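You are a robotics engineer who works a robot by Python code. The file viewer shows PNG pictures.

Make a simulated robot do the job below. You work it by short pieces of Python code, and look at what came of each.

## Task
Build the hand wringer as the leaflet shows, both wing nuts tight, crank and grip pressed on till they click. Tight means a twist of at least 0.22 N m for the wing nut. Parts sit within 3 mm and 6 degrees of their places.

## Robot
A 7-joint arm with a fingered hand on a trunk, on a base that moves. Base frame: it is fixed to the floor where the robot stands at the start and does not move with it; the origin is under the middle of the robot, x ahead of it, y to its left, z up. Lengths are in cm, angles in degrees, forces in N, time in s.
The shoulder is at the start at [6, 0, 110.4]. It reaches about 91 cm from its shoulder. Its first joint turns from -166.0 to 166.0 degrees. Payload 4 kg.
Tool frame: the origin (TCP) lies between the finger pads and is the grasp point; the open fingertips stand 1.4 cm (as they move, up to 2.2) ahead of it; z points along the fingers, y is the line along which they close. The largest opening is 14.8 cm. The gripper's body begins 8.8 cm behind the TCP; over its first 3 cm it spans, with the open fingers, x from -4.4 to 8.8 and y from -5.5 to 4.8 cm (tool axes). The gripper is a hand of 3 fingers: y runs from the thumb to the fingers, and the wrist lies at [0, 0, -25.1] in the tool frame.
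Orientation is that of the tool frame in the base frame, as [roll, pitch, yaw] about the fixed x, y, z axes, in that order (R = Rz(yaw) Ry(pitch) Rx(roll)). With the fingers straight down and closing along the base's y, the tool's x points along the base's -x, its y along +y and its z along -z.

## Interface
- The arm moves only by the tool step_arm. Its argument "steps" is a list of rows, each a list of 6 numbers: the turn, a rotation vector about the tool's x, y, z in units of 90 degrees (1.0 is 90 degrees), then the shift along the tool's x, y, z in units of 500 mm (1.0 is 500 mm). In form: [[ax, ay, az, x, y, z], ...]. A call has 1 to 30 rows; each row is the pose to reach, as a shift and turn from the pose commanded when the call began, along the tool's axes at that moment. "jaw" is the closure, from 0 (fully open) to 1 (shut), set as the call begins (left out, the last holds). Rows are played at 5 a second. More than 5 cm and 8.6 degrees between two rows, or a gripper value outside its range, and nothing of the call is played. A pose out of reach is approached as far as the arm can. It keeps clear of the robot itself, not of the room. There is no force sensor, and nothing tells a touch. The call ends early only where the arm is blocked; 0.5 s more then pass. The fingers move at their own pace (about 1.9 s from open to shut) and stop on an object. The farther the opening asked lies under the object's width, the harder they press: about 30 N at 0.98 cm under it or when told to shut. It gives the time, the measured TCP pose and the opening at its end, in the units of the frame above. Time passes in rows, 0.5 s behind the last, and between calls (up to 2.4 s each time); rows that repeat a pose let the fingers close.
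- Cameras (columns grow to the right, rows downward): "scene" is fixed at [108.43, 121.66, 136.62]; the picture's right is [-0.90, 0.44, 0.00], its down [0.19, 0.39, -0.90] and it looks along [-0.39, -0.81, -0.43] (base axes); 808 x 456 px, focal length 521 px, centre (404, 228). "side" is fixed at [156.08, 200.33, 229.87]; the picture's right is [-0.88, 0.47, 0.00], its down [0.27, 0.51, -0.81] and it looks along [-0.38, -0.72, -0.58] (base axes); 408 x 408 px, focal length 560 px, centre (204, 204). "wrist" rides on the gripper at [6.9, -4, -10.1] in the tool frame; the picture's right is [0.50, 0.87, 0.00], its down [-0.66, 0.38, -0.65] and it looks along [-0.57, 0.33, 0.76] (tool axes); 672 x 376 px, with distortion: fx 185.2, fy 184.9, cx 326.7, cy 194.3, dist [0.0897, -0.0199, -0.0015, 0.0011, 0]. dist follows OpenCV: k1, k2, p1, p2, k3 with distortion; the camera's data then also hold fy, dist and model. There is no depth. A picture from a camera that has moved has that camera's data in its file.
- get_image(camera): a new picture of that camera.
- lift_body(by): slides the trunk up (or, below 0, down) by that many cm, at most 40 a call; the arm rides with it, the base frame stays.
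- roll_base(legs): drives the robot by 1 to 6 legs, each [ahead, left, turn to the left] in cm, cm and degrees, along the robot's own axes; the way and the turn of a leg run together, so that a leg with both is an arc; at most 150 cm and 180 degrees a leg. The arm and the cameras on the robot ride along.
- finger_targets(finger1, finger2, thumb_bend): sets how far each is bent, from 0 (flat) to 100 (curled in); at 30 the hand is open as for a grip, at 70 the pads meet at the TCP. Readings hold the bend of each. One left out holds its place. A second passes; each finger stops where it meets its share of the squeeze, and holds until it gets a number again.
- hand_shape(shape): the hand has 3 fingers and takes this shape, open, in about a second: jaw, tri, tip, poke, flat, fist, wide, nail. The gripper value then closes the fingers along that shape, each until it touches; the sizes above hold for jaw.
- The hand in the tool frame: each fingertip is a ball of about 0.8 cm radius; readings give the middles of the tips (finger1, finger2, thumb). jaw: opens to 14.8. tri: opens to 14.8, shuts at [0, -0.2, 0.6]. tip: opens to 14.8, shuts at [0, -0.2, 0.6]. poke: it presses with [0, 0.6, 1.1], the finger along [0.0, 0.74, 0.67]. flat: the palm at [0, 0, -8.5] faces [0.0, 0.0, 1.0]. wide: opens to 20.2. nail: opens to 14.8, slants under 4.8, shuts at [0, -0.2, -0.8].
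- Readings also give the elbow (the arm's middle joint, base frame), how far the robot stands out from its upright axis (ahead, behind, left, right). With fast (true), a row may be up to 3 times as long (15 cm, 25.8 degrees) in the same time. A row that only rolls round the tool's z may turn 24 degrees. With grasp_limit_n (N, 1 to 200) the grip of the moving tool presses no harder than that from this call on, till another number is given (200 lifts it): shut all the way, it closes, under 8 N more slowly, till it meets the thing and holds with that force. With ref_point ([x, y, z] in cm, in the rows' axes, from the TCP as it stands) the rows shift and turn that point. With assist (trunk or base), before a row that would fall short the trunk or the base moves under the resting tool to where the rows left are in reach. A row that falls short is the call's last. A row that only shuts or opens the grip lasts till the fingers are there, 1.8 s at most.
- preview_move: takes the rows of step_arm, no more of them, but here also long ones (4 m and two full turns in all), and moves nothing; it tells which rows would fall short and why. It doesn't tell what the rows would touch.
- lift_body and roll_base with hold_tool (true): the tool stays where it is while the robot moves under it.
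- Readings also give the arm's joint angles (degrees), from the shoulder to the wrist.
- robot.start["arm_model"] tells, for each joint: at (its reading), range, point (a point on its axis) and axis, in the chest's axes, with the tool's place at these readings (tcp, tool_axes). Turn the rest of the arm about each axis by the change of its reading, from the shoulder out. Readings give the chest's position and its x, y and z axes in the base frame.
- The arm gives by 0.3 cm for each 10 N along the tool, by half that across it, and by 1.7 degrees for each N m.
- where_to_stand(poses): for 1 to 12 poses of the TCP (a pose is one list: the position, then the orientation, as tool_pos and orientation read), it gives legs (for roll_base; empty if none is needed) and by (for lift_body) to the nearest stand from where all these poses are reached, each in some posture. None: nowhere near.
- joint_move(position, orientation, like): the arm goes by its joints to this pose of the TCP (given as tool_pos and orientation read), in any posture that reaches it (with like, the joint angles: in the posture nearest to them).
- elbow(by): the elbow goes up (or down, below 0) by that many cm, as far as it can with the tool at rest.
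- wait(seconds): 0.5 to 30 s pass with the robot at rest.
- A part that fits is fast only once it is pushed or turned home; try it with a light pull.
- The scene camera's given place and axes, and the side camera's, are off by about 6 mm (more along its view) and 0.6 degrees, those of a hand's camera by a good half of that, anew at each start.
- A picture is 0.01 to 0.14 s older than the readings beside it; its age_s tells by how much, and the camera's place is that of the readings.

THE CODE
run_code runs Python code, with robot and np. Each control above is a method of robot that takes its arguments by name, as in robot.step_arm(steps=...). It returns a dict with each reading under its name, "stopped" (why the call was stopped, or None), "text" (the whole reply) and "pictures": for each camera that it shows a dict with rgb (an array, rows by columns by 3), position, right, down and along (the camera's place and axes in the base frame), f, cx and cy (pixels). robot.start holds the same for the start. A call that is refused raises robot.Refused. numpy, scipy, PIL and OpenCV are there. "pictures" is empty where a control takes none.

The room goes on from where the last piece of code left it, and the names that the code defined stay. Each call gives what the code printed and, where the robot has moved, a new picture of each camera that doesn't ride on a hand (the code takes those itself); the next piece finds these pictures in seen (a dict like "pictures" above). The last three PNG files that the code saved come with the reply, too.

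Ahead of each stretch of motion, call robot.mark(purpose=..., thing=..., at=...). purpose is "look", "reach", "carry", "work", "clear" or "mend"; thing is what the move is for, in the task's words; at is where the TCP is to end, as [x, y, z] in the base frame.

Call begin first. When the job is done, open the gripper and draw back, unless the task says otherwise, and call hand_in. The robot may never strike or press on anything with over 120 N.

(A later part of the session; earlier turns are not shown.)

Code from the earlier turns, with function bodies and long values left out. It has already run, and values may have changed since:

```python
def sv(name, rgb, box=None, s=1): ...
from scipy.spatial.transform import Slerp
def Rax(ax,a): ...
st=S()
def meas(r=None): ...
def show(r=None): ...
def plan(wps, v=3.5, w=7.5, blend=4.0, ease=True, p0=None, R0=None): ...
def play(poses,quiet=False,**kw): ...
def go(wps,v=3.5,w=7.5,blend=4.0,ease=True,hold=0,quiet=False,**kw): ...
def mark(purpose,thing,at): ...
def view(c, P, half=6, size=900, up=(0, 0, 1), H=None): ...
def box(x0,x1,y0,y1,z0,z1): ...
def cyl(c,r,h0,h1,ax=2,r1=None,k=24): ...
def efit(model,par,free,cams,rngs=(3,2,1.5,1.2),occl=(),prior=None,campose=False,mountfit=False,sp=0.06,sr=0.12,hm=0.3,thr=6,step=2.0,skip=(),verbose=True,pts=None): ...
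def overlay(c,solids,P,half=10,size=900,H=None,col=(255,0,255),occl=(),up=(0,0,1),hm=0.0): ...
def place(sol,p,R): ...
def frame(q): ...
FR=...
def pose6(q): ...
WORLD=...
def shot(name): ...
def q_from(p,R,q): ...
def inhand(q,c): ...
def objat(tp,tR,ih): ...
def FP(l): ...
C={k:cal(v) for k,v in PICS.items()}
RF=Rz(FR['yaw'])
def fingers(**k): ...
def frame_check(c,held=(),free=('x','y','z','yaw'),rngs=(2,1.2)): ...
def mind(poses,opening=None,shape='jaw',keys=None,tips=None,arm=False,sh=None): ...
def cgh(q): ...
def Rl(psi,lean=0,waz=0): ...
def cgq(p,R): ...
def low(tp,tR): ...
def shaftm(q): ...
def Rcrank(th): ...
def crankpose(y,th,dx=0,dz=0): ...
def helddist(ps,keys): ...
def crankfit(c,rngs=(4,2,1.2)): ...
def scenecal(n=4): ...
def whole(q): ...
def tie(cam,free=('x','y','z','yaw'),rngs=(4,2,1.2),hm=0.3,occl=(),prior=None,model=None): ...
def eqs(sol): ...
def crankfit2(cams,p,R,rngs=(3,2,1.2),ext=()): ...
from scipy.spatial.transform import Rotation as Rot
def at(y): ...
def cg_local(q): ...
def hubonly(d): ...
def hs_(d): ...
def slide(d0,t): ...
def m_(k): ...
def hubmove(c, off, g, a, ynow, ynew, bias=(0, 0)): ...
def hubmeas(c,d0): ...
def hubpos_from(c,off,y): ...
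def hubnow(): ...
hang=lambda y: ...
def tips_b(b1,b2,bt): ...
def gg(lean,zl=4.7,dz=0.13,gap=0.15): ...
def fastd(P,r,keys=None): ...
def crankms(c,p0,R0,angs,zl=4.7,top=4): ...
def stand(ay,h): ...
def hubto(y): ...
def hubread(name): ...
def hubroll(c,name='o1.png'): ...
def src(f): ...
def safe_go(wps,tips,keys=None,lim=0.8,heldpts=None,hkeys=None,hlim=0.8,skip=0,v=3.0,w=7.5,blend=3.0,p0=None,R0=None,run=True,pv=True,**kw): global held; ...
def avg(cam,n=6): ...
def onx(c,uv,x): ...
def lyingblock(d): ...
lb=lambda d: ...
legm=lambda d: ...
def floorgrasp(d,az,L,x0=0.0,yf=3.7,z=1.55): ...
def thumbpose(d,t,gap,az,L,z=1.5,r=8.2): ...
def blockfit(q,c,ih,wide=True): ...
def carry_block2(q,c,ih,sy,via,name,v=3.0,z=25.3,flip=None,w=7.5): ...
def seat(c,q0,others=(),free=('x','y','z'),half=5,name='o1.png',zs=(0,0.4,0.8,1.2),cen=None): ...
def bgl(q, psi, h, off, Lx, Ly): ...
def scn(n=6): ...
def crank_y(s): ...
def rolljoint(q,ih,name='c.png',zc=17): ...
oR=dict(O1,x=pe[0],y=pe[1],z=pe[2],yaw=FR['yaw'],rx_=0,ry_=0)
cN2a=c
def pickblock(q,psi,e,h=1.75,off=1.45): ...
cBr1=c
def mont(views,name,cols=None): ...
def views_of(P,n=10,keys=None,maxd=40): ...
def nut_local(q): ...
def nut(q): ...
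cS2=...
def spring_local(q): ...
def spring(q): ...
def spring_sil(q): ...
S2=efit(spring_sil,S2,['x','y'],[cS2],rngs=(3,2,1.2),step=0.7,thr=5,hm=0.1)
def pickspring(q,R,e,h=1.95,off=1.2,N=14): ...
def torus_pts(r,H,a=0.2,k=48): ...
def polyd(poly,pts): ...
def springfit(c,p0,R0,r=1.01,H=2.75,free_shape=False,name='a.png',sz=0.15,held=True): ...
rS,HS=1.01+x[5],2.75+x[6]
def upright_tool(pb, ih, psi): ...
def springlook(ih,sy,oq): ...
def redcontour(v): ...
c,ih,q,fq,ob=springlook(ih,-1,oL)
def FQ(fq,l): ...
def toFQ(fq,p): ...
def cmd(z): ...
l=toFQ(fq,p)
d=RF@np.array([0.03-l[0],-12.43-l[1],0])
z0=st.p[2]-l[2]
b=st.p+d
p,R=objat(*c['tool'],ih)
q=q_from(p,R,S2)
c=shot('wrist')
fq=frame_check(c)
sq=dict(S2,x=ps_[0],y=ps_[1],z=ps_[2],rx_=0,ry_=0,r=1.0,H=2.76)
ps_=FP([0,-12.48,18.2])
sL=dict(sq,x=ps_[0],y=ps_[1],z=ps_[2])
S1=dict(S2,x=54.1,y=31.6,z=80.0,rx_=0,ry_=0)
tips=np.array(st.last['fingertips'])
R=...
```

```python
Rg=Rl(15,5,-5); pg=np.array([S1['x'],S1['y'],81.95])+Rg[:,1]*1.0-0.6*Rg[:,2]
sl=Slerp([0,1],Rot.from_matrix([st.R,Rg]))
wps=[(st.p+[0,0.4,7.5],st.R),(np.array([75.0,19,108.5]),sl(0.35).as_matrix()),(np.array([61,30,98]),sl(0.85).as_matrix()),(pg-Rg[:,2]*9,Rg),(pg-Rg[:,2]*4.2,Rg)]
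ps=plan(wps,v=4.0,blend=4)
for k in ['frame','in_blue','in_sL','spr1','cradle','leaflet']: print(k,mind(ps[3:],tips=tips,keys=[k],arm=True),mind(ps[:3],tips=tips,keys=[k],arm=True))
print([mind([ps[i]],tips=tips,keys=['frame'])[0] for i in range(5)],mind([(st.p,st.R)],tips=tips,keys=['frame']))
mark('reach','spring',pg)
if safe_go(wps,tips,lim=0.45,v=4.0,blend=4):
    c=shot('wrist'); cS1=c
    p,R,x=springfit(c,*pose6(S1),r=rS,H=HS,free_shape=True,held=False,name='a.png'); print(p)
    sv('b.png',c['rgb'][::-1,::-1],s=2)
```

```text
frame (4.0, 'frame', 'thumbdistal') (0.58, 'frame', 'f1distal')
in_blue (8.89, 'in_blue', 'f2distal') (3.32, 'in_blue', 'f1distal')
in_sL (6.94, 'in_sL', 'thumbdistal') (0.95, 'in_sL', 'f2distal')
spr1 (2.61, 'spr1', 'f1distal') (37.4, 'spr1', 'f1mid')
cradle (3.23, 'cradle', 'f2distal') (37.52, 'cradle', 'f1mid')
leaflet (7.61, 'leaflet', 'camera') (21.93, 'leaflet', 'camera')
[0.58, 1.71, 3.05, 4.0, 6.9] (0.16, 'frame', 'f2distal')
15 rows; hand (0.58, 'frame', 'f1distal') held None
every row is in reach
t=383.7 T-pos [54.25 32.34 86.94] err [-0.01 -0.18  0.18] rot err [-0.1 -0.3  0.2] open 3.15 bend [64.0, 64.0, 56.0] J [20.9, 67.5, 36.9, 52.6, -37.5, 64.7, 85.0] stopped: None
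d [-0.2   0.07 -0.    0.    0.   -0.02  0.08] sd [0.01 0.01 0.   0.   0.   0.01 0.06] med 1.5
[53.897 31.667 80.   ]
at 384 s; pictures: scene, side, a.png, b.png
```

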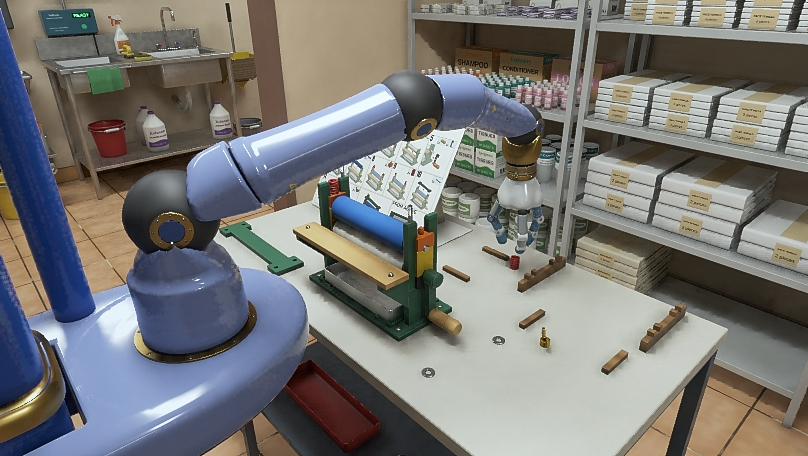

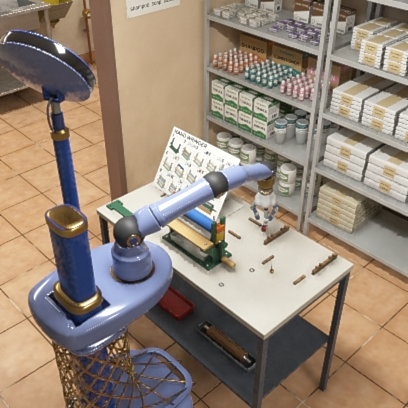

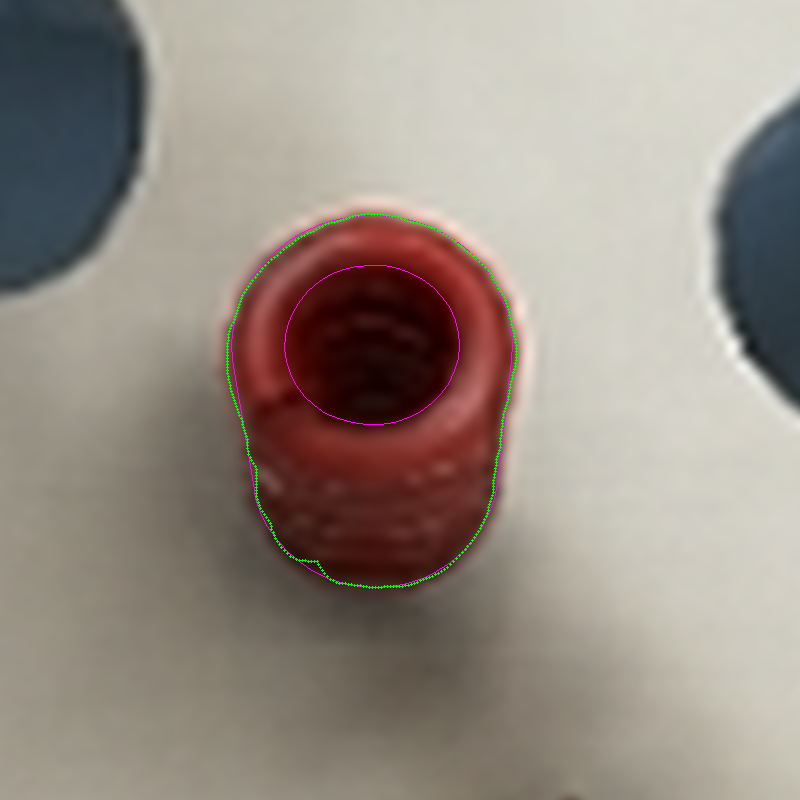

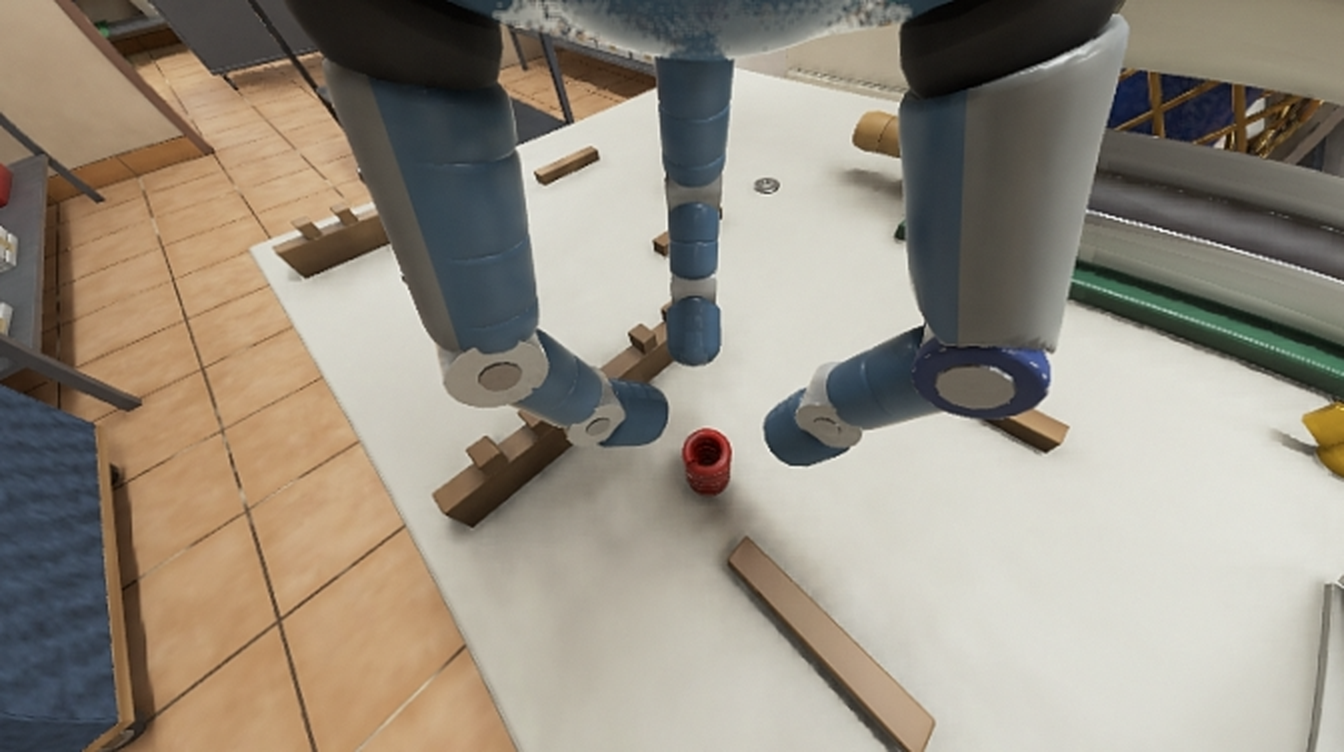

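```python
S1.update(x=p[0],y=p[1])
R=st.R; pg=np.array([S1['x'],S1['y'],81.95])+R[:,1]*1.0-0.6*R[:,2]
e=np.array([0.05,-0.18,0.18])
print('clear',mind([(pg,R)],tips=tips,keys=[k for k in WORLD if not k.startswith('spr')]))
go([(pg-e,R)],v=1.6,grasp_limit_n=14); print('off target',(R.T@(meas()[0]-pg)).round(2))
fingers(finger1=71,finger2=71,thumb_bend=65)
st.last=robot.wait(seconds=0.5); show(); print(st.last['fingertips'])
c0=shot('wrist'); ih=inhand(S1,c0); print(ih[0].round(2),ih[1][:,2].round(3))
p,R,x=springfit(c0,*objat(*c0['tool'],(ih[0]+[0,0.15,0],ih[1])),r=rS,H=HS,sz=0.06)
tp,tR=c0['tool']; ih=(tR.T@(p-tp),tR.T@R); print('in hand',ih[0].round(2),ih[1][:,2].round(3))
```

```text
clear (0.72, 'bsticks', 'thumbdistal')
t=385.0 T-pos [53.82 32.48 82.39] err [ 0.18 -0.33 -0.01] rot err [-0.1 -0.3  0.2] open 3.15 bend [64.0, 64.0, 56.0] J [19.5, 72.5, 35.1, 49.6, -37.8, 61.9, 84.2] stopped: None
off target [-0.1  -0.18  0.17]
t=386.2 T-pos [53.7  32.58 82.64] err [ 0.06 -0.23  0.24] rot err [-0.2 -0.2  0.2] open 1.3 bend [67.0, 67.0, 65.0] J [19.5, 72.4, 35.1, 49.7, -37.8, 61.9, 84.2] stopped: None
[[0.97, 0.76, 0.75], [-0.97, 0.61, 0.69], [-0.02, -1.91, 0.64]]
t=386.7 T-pos [53.71 32.58 82.64] err [ 0.07 -0.23  0.24] rot err [-0.2 -0.2  0.2] open 1.29 bend [67.0, 67.0, 65.0] J [19.5, 72.4, 35.1, 49.7, -37.8, 61.9, 84.2] stopped: None
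[[0.97, 0.76, 0.75], [-1.01, 0.79, 0.74], [0.08, -1.85, 0.63]]
[-0.2  -0.94  2.61] [ 0.078  0.027 -0.997]
d [-0.07  0.43  0.03 -5.25 -0.01  0.    0.  ] sd [0.03 0.03 0.06 1.24 0.91 0.   0.  ] med 1.5
in hand [-0.2  -0.51  2.59] [ 0.054  0.115 -0.992]
at 387 s; pictures: scene, side, a.png
```

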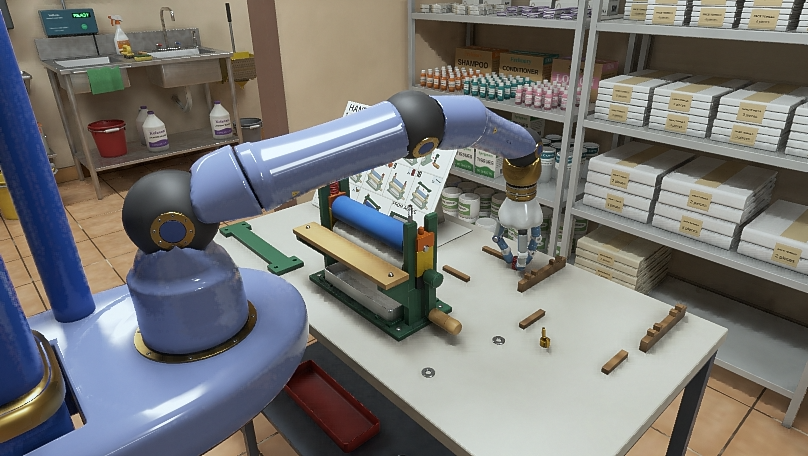

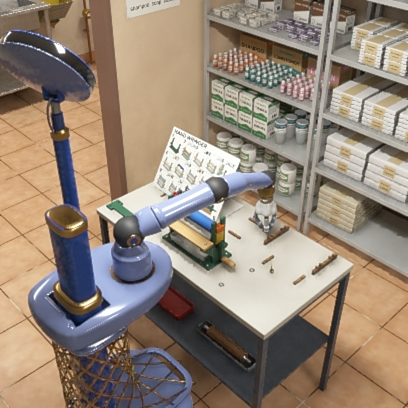

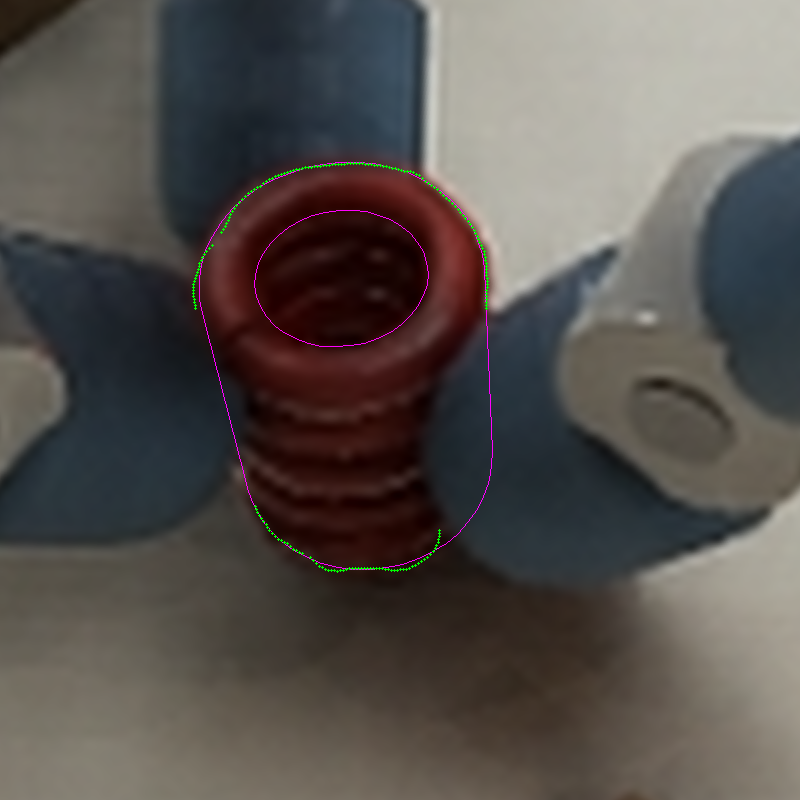

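```python
WORLD.pop('spr1',None)
mark('carry','spring',FP([0,13.0,21.2]))
go([(st.p+[0.3,0,4.5],st.R)],v=2.0); print(st.last['fingertips'])
c=shot('wrist')
p,R,x=springfit(c,*objat(*c['tool'],ih),r=rS,H=HS,sz=0.08)
tp,tR=c['tool']; ih=(tR.T@(p-tp),tR.T@R); print('in hand',ih[0].round(2),ih[1][:,2].round(3))
cl=c; ihl=ih; tipsl=np.array(st.last['fingertips'])
```

```text
t=387.7 T-pos [54.05 32.59 87.04] err [ 0.11 -0.21  0.14] rot err [-0.2 -0.2  0.2] open 1.29 bend [67.0, 67.0, 65.0] J [20.3, 67.4, 35.5, 51.7, -36.0, 64.7, 84.0] stopped: None
[[0.97, 0.76, 0.75], [-1.01, 0.79, 0.74], [0.08, -1.85, 0.63]]
d [-0.01 -0.01  0.01  0.78 -0.09  0.    0.  ] sd [0.04 0.04 0.06 1.23 0.93 0.   0.  ] med 1.0
in hand [-0.19 -0.49  2.58] [ 0.059  0.103 -0.993]
at 388 s; pictures: scene, side, a.png
```

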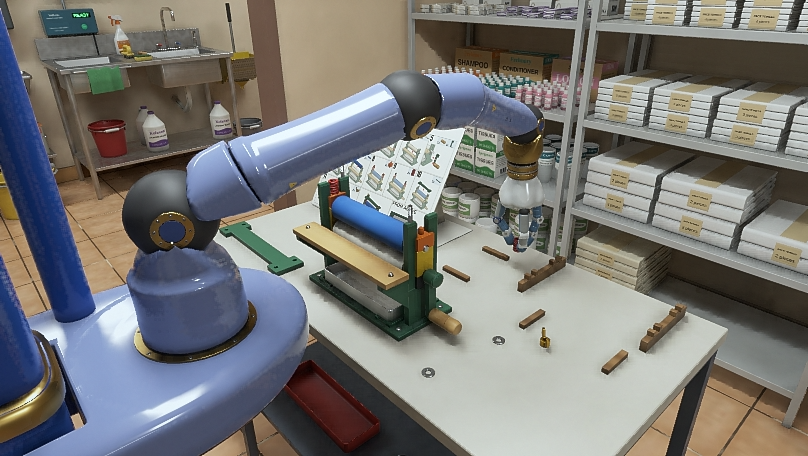

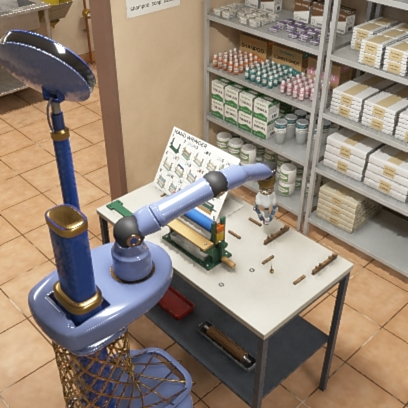

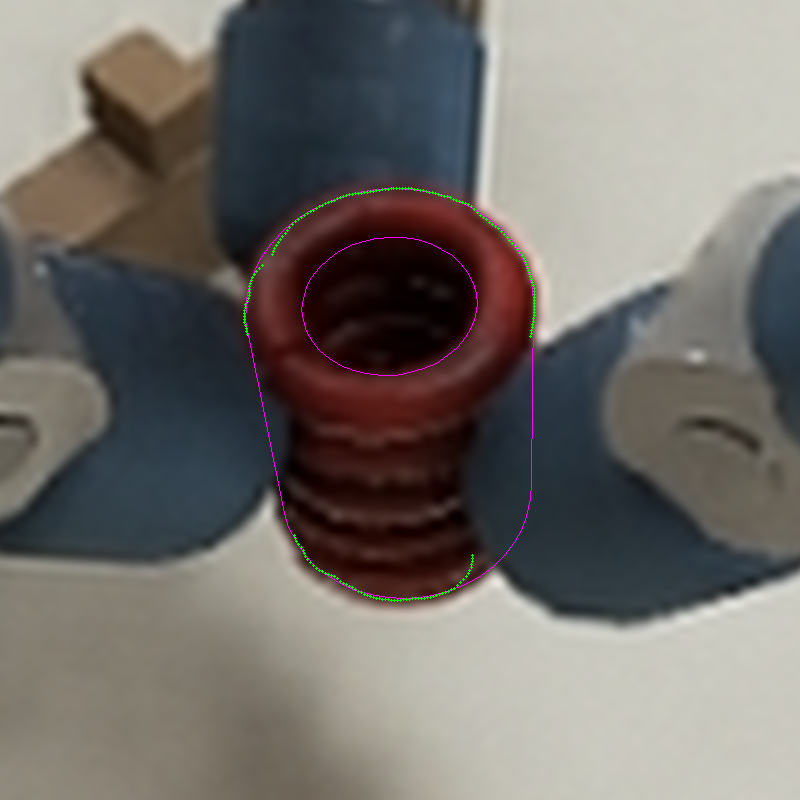

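```python
tips=tipsl
def tilted_tool(pb,ih,psi,tilt):
    _,R=upright_tool(pb,ih,psi); R=Rax(RF[:,0],-tilt)@R; return np.array(pb,float)-R@ih[0],R
for zb in (18.6,18.9,19.4,22,23.2):
    tp,tR=tilted_tool(FP([0,12.55,zb]),ih,FR['yaw'],8.5); print(zb,tp.round(2),mind([(tp,tR)],tips=tips,keys=['frame']),mind([(tp,tR)],tips=tips,keys=['in_blue','in_oR']))
hp=torus_pts(1.0,2.76,k=12)@ih[1].T+ih[0]
tp,tR=tilted_tool(FP([-0.1,12.6,23.3]),ih,FR['yaw'],8.5); sl=Slerp([0,1],Rot.from_matrix([st.R,tR]))
wps=[([58,33,96],sl(0.2).as_matrix()),([72,33.5,108],sl(0.8).as_matrix()),(tp+[-1.5,0.3,3.2],tR),(tp+[0,0,2.0],tR),(tp,tR)]
if safe_go(wps,tips,heldpts=hp,hlim=0.8,lim=0.7,v=3.2,blend=3):
    print(st.last['fingertips'])
    c,ih2,q,fq,ob=springlook(ih,1,oR)
    p,R=objat(*c['tool'],ih); print('by old in-hand',toFQ(fq,p).round(2))
```

```text
18.6 [ 82.24  33.18 101.19] (-0.03, 'frame', 'f1distal') (0.59, 'in_oR', 'thumbdistal')
18.9 [ 82.24  33.18 101.49] (-0.03, 'frame', 'f1distal') (0.86, 'in_oR', 'thumbdistal')
19.4 [ 82.24  33.18 101.99] (0.11, 'frame', 'f2distal') (1.24, 'in_oR', 'f2distal')
22 [ 82.24  33.18 104.59] (0.66, 'frame', 'f2distal') (3.63, 'in_oR', 'f2distal')
23.2 [ 82.24  33.18 105.79] (0.84, 'frame', 'f2distal') (4.81, 'in_oR', 'f2distal')
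15 rows; hand (0.99, 'frame', 'f2distal') held (1.04, 'frame', 14)
every row is in reach
t=391.1 T-pos [ 82.24  33.37 106.06] err [0.11 0.14 0.17] rot err [-0.2 -0.2  0.2] open 1.3 bend [67.0, 67.0, 65.0] J [61.6, 5.7, 50.4, 115.7, -1.1, 58.1, 78.4] stopped: None
[[1.12, 0.77, 0.63], [-1.01, 0.79, 0.74], [0.08, -1.85, 0.63]]
d [ 0.02  0.01  0.02 -3.32  2.17  0.    0.  ] sd [0.04 0.05 0.07 1.61 1.22 0.   0.  ] med 2.3
in hand [-0.12 -0.57  2.55] [ 0.007  0.148 -0.989]
x=82.355(0.01) y=20.094(0.01) z=80.111(0.04) yaw=0.717(0.06)
   wrist 217 med|e|=0.21 
spring rel frame [-0.02 12.66 23.46] [0.048 0.196 0.979]
orange rel frame [ 0.01 12.56 15.78]
by old in-hand [ 0.05 12.73 23.43]
at 391 s; pictures: scene, side, b.png, a.png
```

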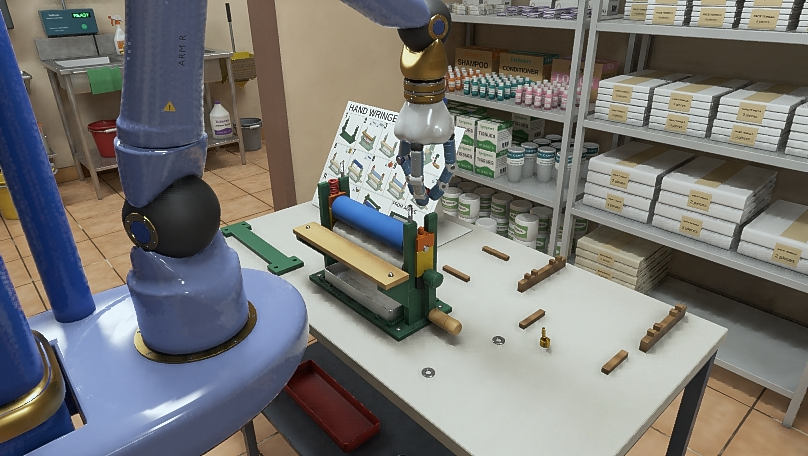

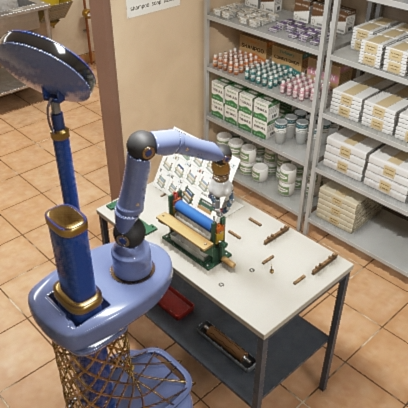

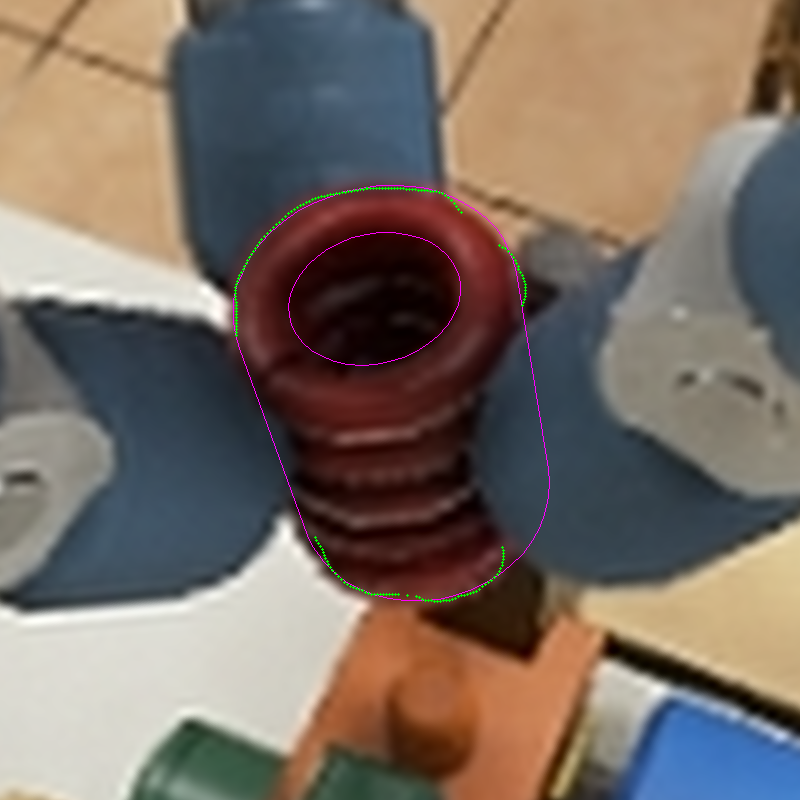

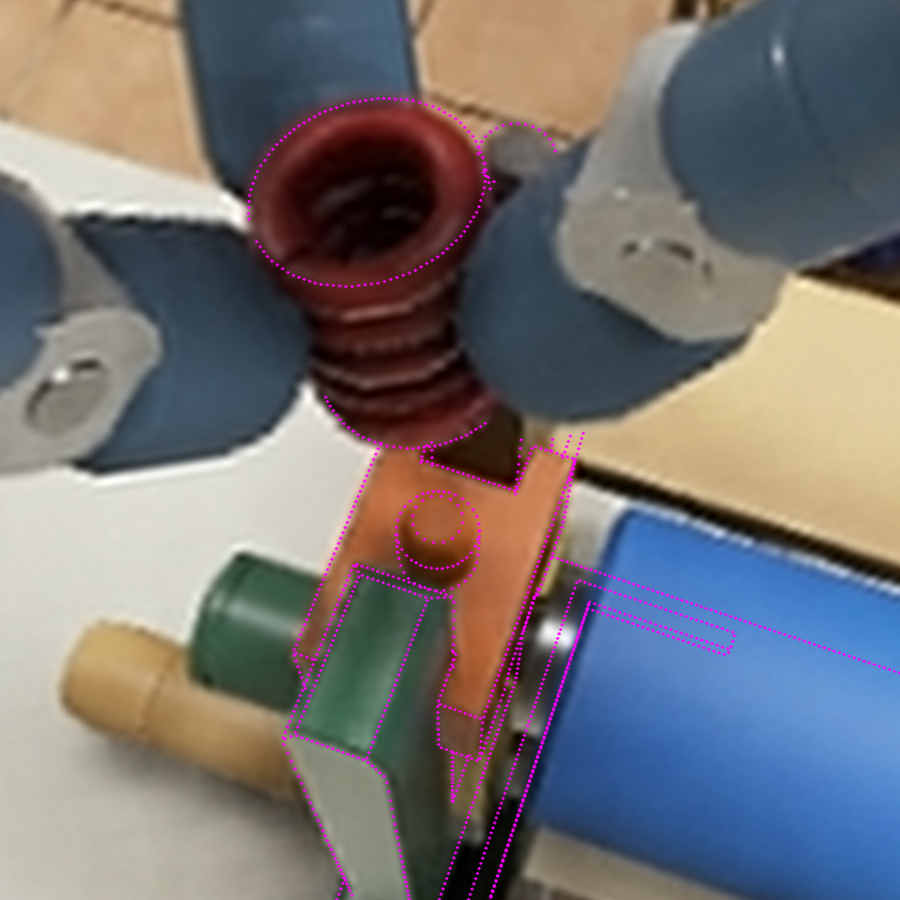

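```python
l=toFQ(fq,p); b=st.p+RF@np.array([-0.03,-0.13,0]); z0=st.p[2]-l[2]; e0=c['tool'][0]-st.p
play([(np.r_[b[:2],z0+z],st.R) for z in (22.6,21.5,20.6,20.0)]); e1=meas()[0]-st.p; print('drift',(e1-e0).round(2))
b=b-np.r_[(e1-e0)[:2],0]*0.7
play([(np.r_[b[:2],z0+z],st.R) for z in (19.6,19.2,18.8)]); print(st.last['fingertips'])
c=shot('wrist'); p,R=objat(*c['tool'],ih); q=q_from(p,R,S2); fq=frame_check(c,spring(q)); print(toFQ(fq,p).round(2))
sv('a.png',overlay(c,frame(fq)+spring_sil(q),FP([0,12.5,20.5]),4,900,hm=0.1)['rgb'])
```

```text
t=392.3 T-pos [ 82.26  33.26 102.67] err [0.15 0.17 0.21] rot err [-0.2 -0.2  0.2] open 1.3 bend [67.0, 67.0, 65.0] J [59.2, 9.3, 49.3, 119.2, -4.6, 52.2, 81.7] stopped: None
drift [ 0.08 -0.05  0.  ]
t=393.3 T-pos [ 82.16  33.2  101.55] err [0.11 0.06 0.29] rot err [-0.2 -0.2  0.3] open 1.29 bend [67.0, 67.0, 65.0] J [60.9, 11.4, 51.9, 120.0, -7.3, 50.5, 84.1] stopped: None
[[1.12, 0.77, 0.63], [-1.01, 0.79, 0.74], [0.08, -1.85, 0.63]]
x=82.326(0.02) y=20.077(0.01) z=80.120(0.03) yaw=0.600(0.11)
   wrist 268 med|e|=0.20 
[-0.01 12.54 18.9 ]
at 393 s; pictures: scene, side, a.png
```

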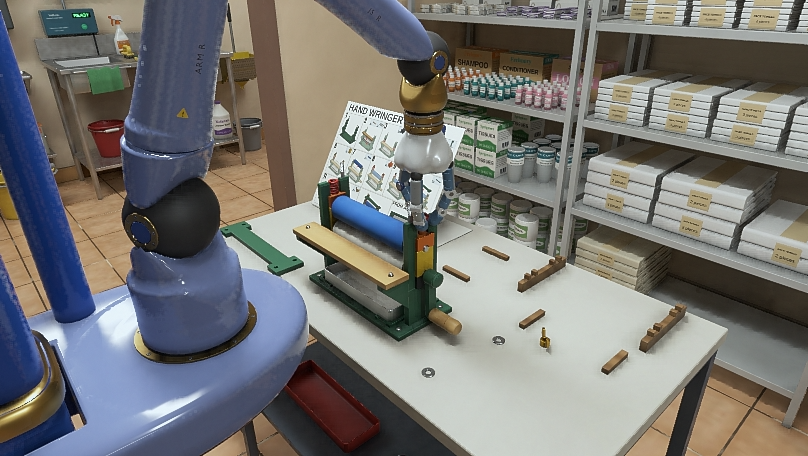

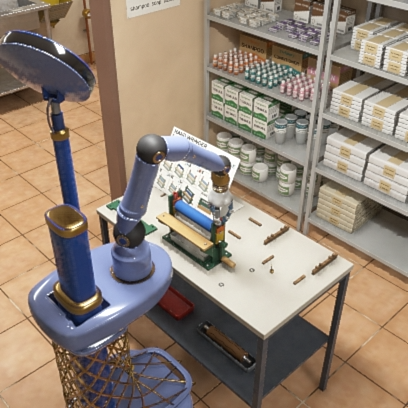

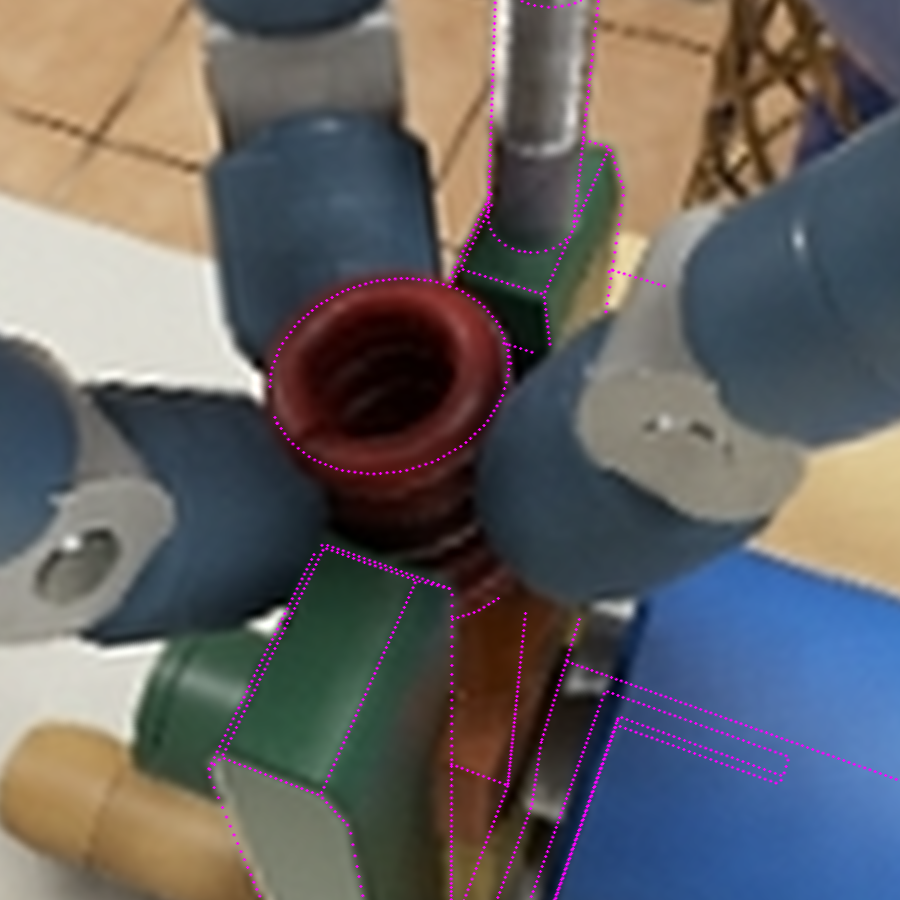

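```python
play([(st.p+[0,0,-0.35],st.R)])
mark('clear','spring',st.p+[0,0,8])
fingers(finger1=63,finger2=63,thumb_bend=56)
c=shot('wrist'); fq=frame_check(c)
ps_=FQ(fq,[0,12.55,18.2]); sq=dict(S2,x=ps_[0],y=ps_[1],z=ps_[2],rx_=0,ry_=0,r=1.0,H=2.76)
sv('a.png',overlay(c,frame(fq)+spring_sil(sq),FP([0,12.5,20.5]),4,900,hm=0.1)['rgb'])
ps_=FP([0,12.55,18.2]); sR=dict(sq,x=ps_[0],y=ps_[1],z=ps_[2]); WORLD['in_sR']=spring(sR)
vb=views_of([90.4,-14,81],16,maxd=45); print(vb)
print([V.round(1).tolist() for V in WORLD['bridge']])
```

```text
t=393.9 T-pos [ 82.14  33.14 101.07] err [0.09 0.   0.16] rot err [-0.3 -0.3  0.2] open 1.29 bend [67.0, 67.0, 65.0] J [60.5, 11.9, 51.6, 120.4, -7.8, 49.8, 84.6] stopped: None
t=395.2 T-pos [ 82.09  33.16 101.05] err [0.04 0.03 0.14] rot err [-0.2 -0.2  0.2] open 3.28 bend [63.0, 63.0, 56.0] J [60.5, 11.9, 51.6, 120.5, -7.8, 49.6, 84.6] stopped: None
[[1.73, 0.98, 0.67], [-1.73, 1.12, 0.54], [0.03, -3.39, 0.66]]
x=82.283(0.02) y=20.008(0.01) z=80.047(0.03) yaw=0.531(0.11)
   wrist 343 med|e|=0.25 
[(np.float64(34.7), 'k12', -52, 46), (np.float64(34.7), 'k13', -52, 46), (np.float64(34.7), 'k14', -52, 46), (np.float64(35.6), 'y2r', -61, 49), (np.float64(43.7), 'k11', -54, 55), (np.float64(44.5), 'cBr1', -54, 56), (np.float64(44.8), 'd2', -67, 32)]
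[[[86.9, -28.3, 80.0], [86.9, -28.3, 81.4], [86.9, 0.0, 80.0], [86.9, 0.0, 81.4], [93.9, -28.3, 80.0], [93.9, -28.3, 81.4], [93.9, 0.0, 80.0], [93.9, 0.0, 81.4]]]
at 395 s; pictures: scene, side, a.png
```

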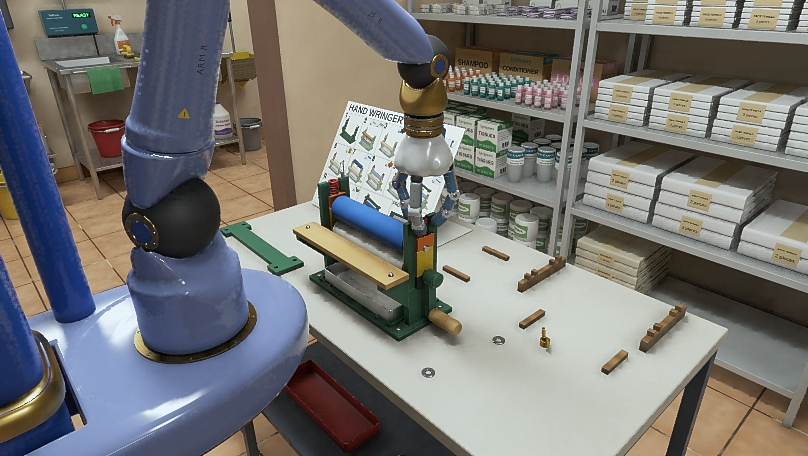

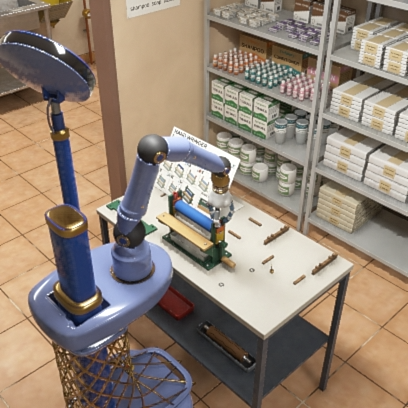

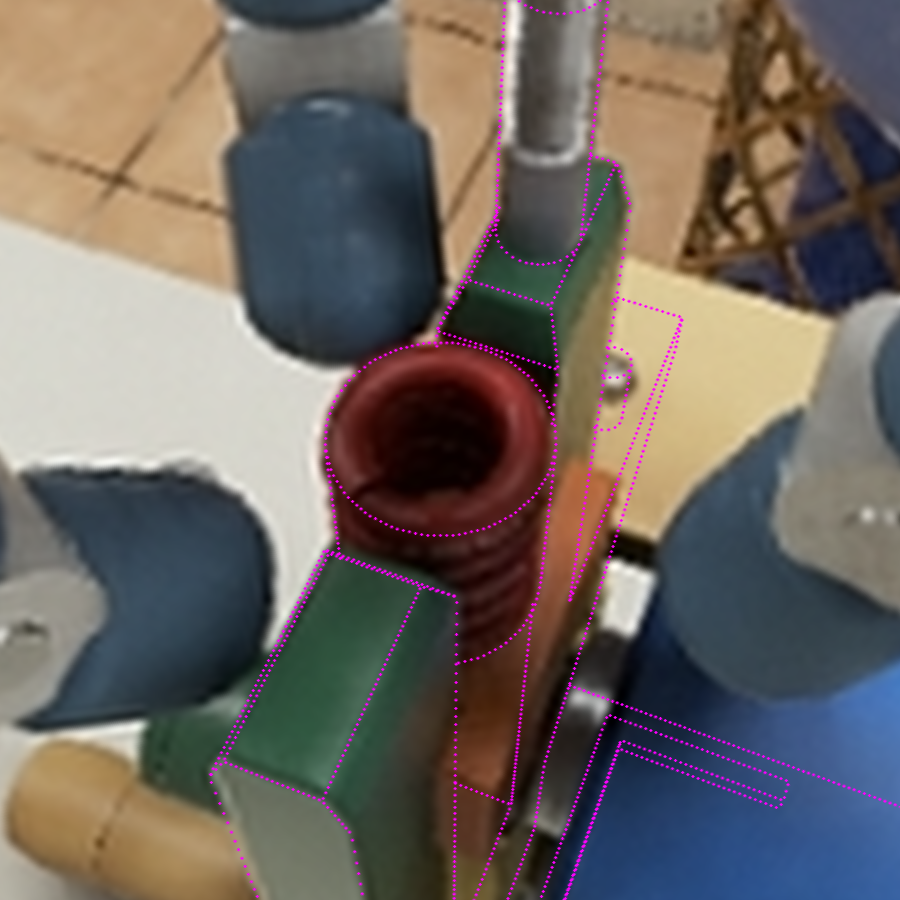

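```python
s=scn(8); C['cS2']=cS2
mont([view(C['y2r'],[90.4,-6,81],9,600),view(C['k12'],[90.4,-6,81],9,600),view(s,[90.4,-14,81],11,600),view(cBr1,[90.4,-5,81],9,600),view(cS2,[90.4,-6,81],9,600),view(avg('side') if False else C['d2'],[90.4,-8,81],10,600)],'a.png',3)
# leaflet close-ups
lf=views_of([62.5,-1,87],10,maxd=40); print(lf)
mont([view(cN2a,[60,2,92],9,800),view(cN2a,[64,-5,84.5],7,800)],'b.png',2)
```

```text
[(np.float64(11.4), 'cN2b', 174, 28), (np.float64(14.5), 'cN2a', 173, 44), (np.float64(24.3), 'g2', 131, 12), (np.float64(24.3), 'g3', 131, 12), (np.float64(24.6), 'p2', -106, 17), (np.float64(26.9), 'p1', -106, 24), (np.float64(27.0), 'g1', 131, 28), (np.float64(27.0), 'g4', 131, 28), (np.float64(29.6), 'h2', -97, 10), (np.float64(29.6), 'h3', -96, 10)]
at 395 s; pictures: a.png, b.png
```

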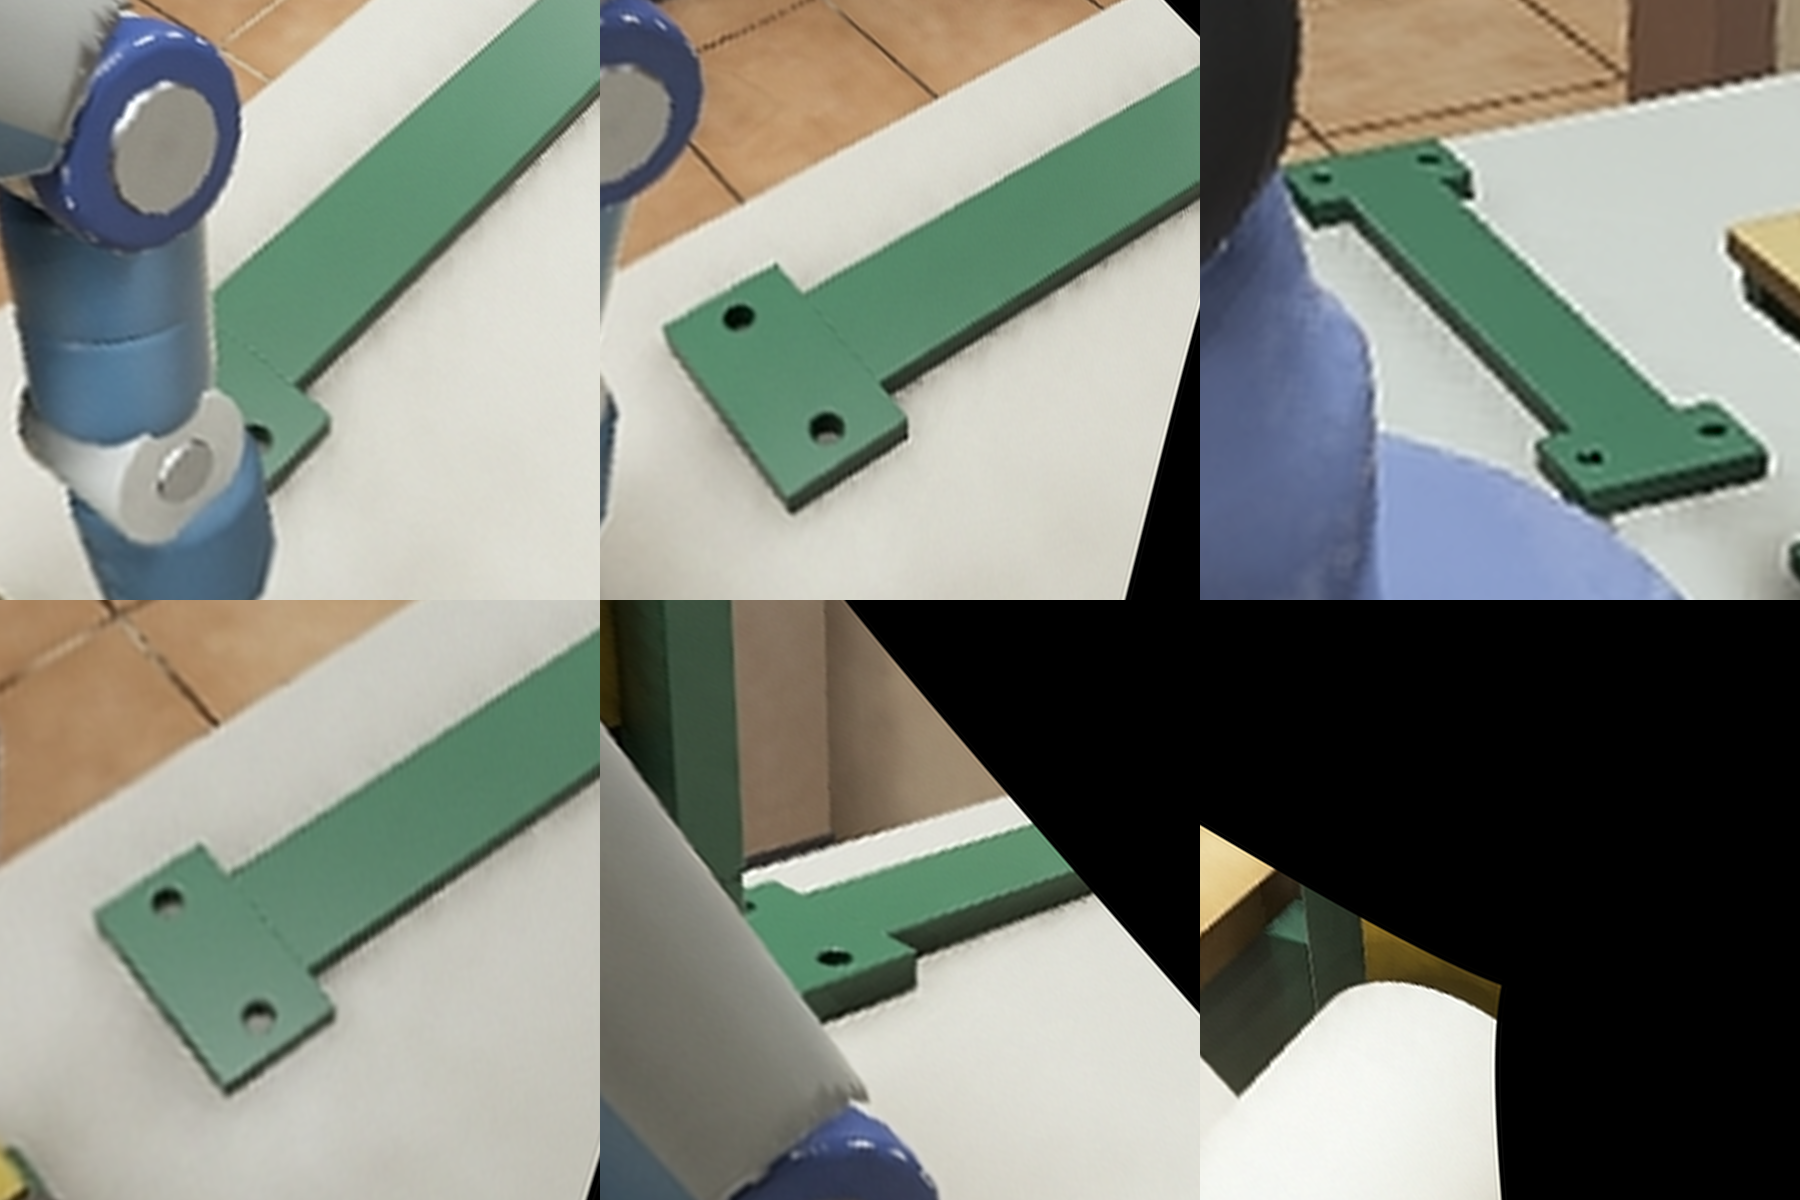

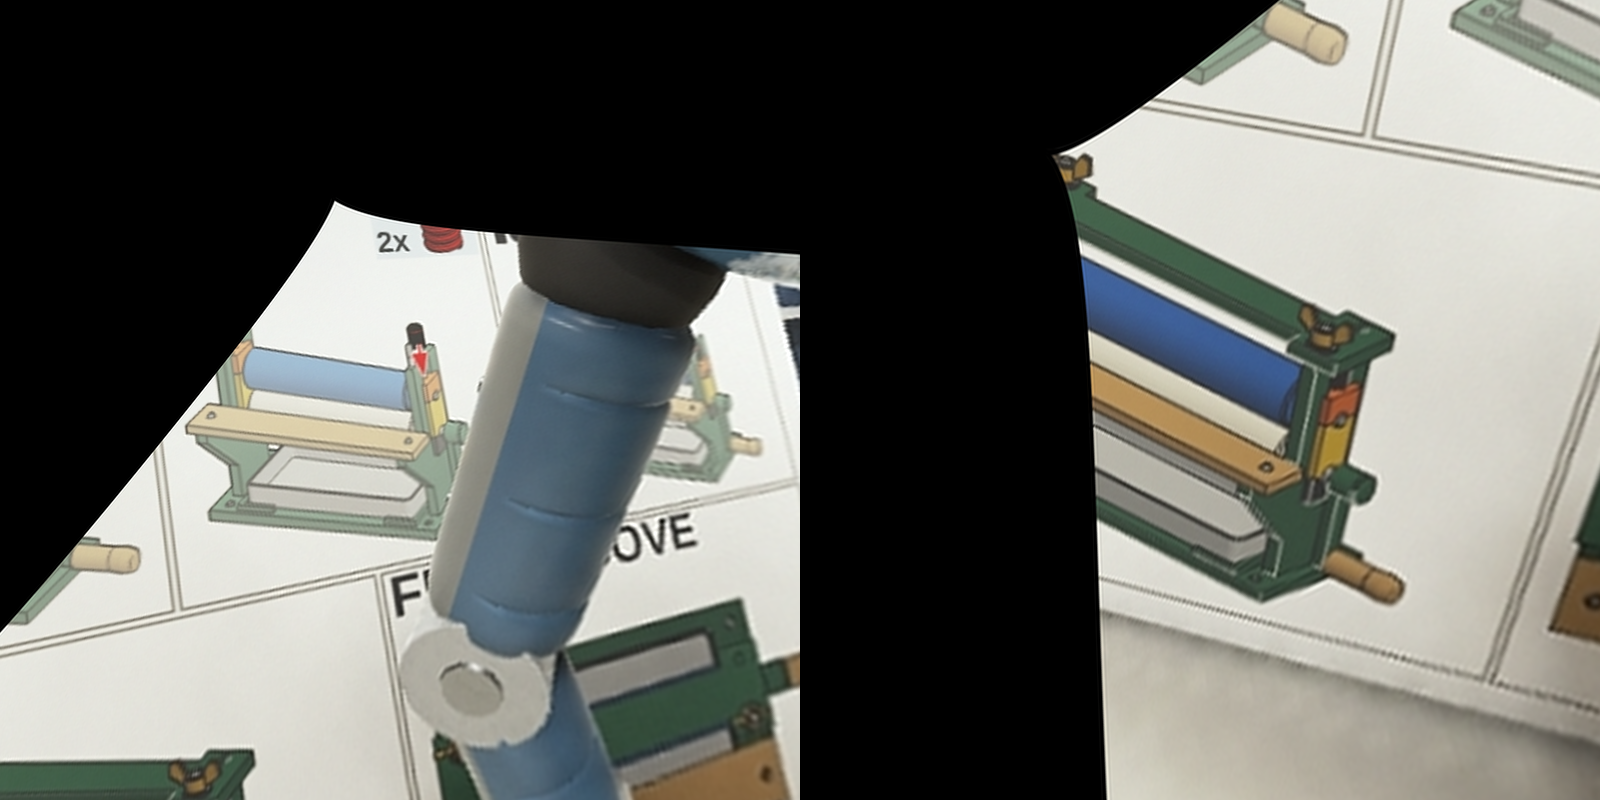

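```python
def bridge_local(q,holes=True):
    a,b0,b1,m,t=[q[k] for k in ('a','b0','b1','m','t')]
    s=[box(-m,m,-b0,b0,0,t),box(-a,a,b0,b1,0,t),box(-a,a,-b1,-b0,0,t)]
    if holes:
        for sx in(-1,1):
            for sy in(-1,1): s.append(cyl((sx*q['hx'],sy*q['hy']),q['hr'],t,t+0.012,k=20))
    return s
def bridge(q): return place(bridge_local(q),*pose6(q))
BG=dict(x=90.4,y=-14.1,z=80.0,yaw=0.,a=3.5,b0=10.7,b1=14.3,m=2.0,t=1.1,hx=2.3,hy=12.5,hr=0.5)
cams=[C['k12'],cBr1,cS2]
for cc in cams+[s]:
    qq=efit(bridge,BG,['x','y','yaw'],[cc],rngs=(6,4,2,1.2),step=1.5,thr=6,hm=0.2)
mont([overlay(cc,bridge(BG),[90.4,-6,81],9,600) for cc in cams],'a.png',3)
```

```text
x=90.326(0.01) y=-14.060(0.02) yaw=-0.316(0.08)
   k12 382 med|e|=0.30 
x=90.389(0.01) y=-14.200(0.03) yaw=-0.268(0.09)
   wrist 359 med|e|=0.33 
x=90.448(0.05) y=-14.548(0.05) yaw=-0.581(0.35)
   wrist 132 med|e|=0.19 
x=90.300(0.03) y=-14.048(0.05) yaw=-0.053(0.18)
   None 258 med|e|=0.22
at 395 s; pictures: a.png
```

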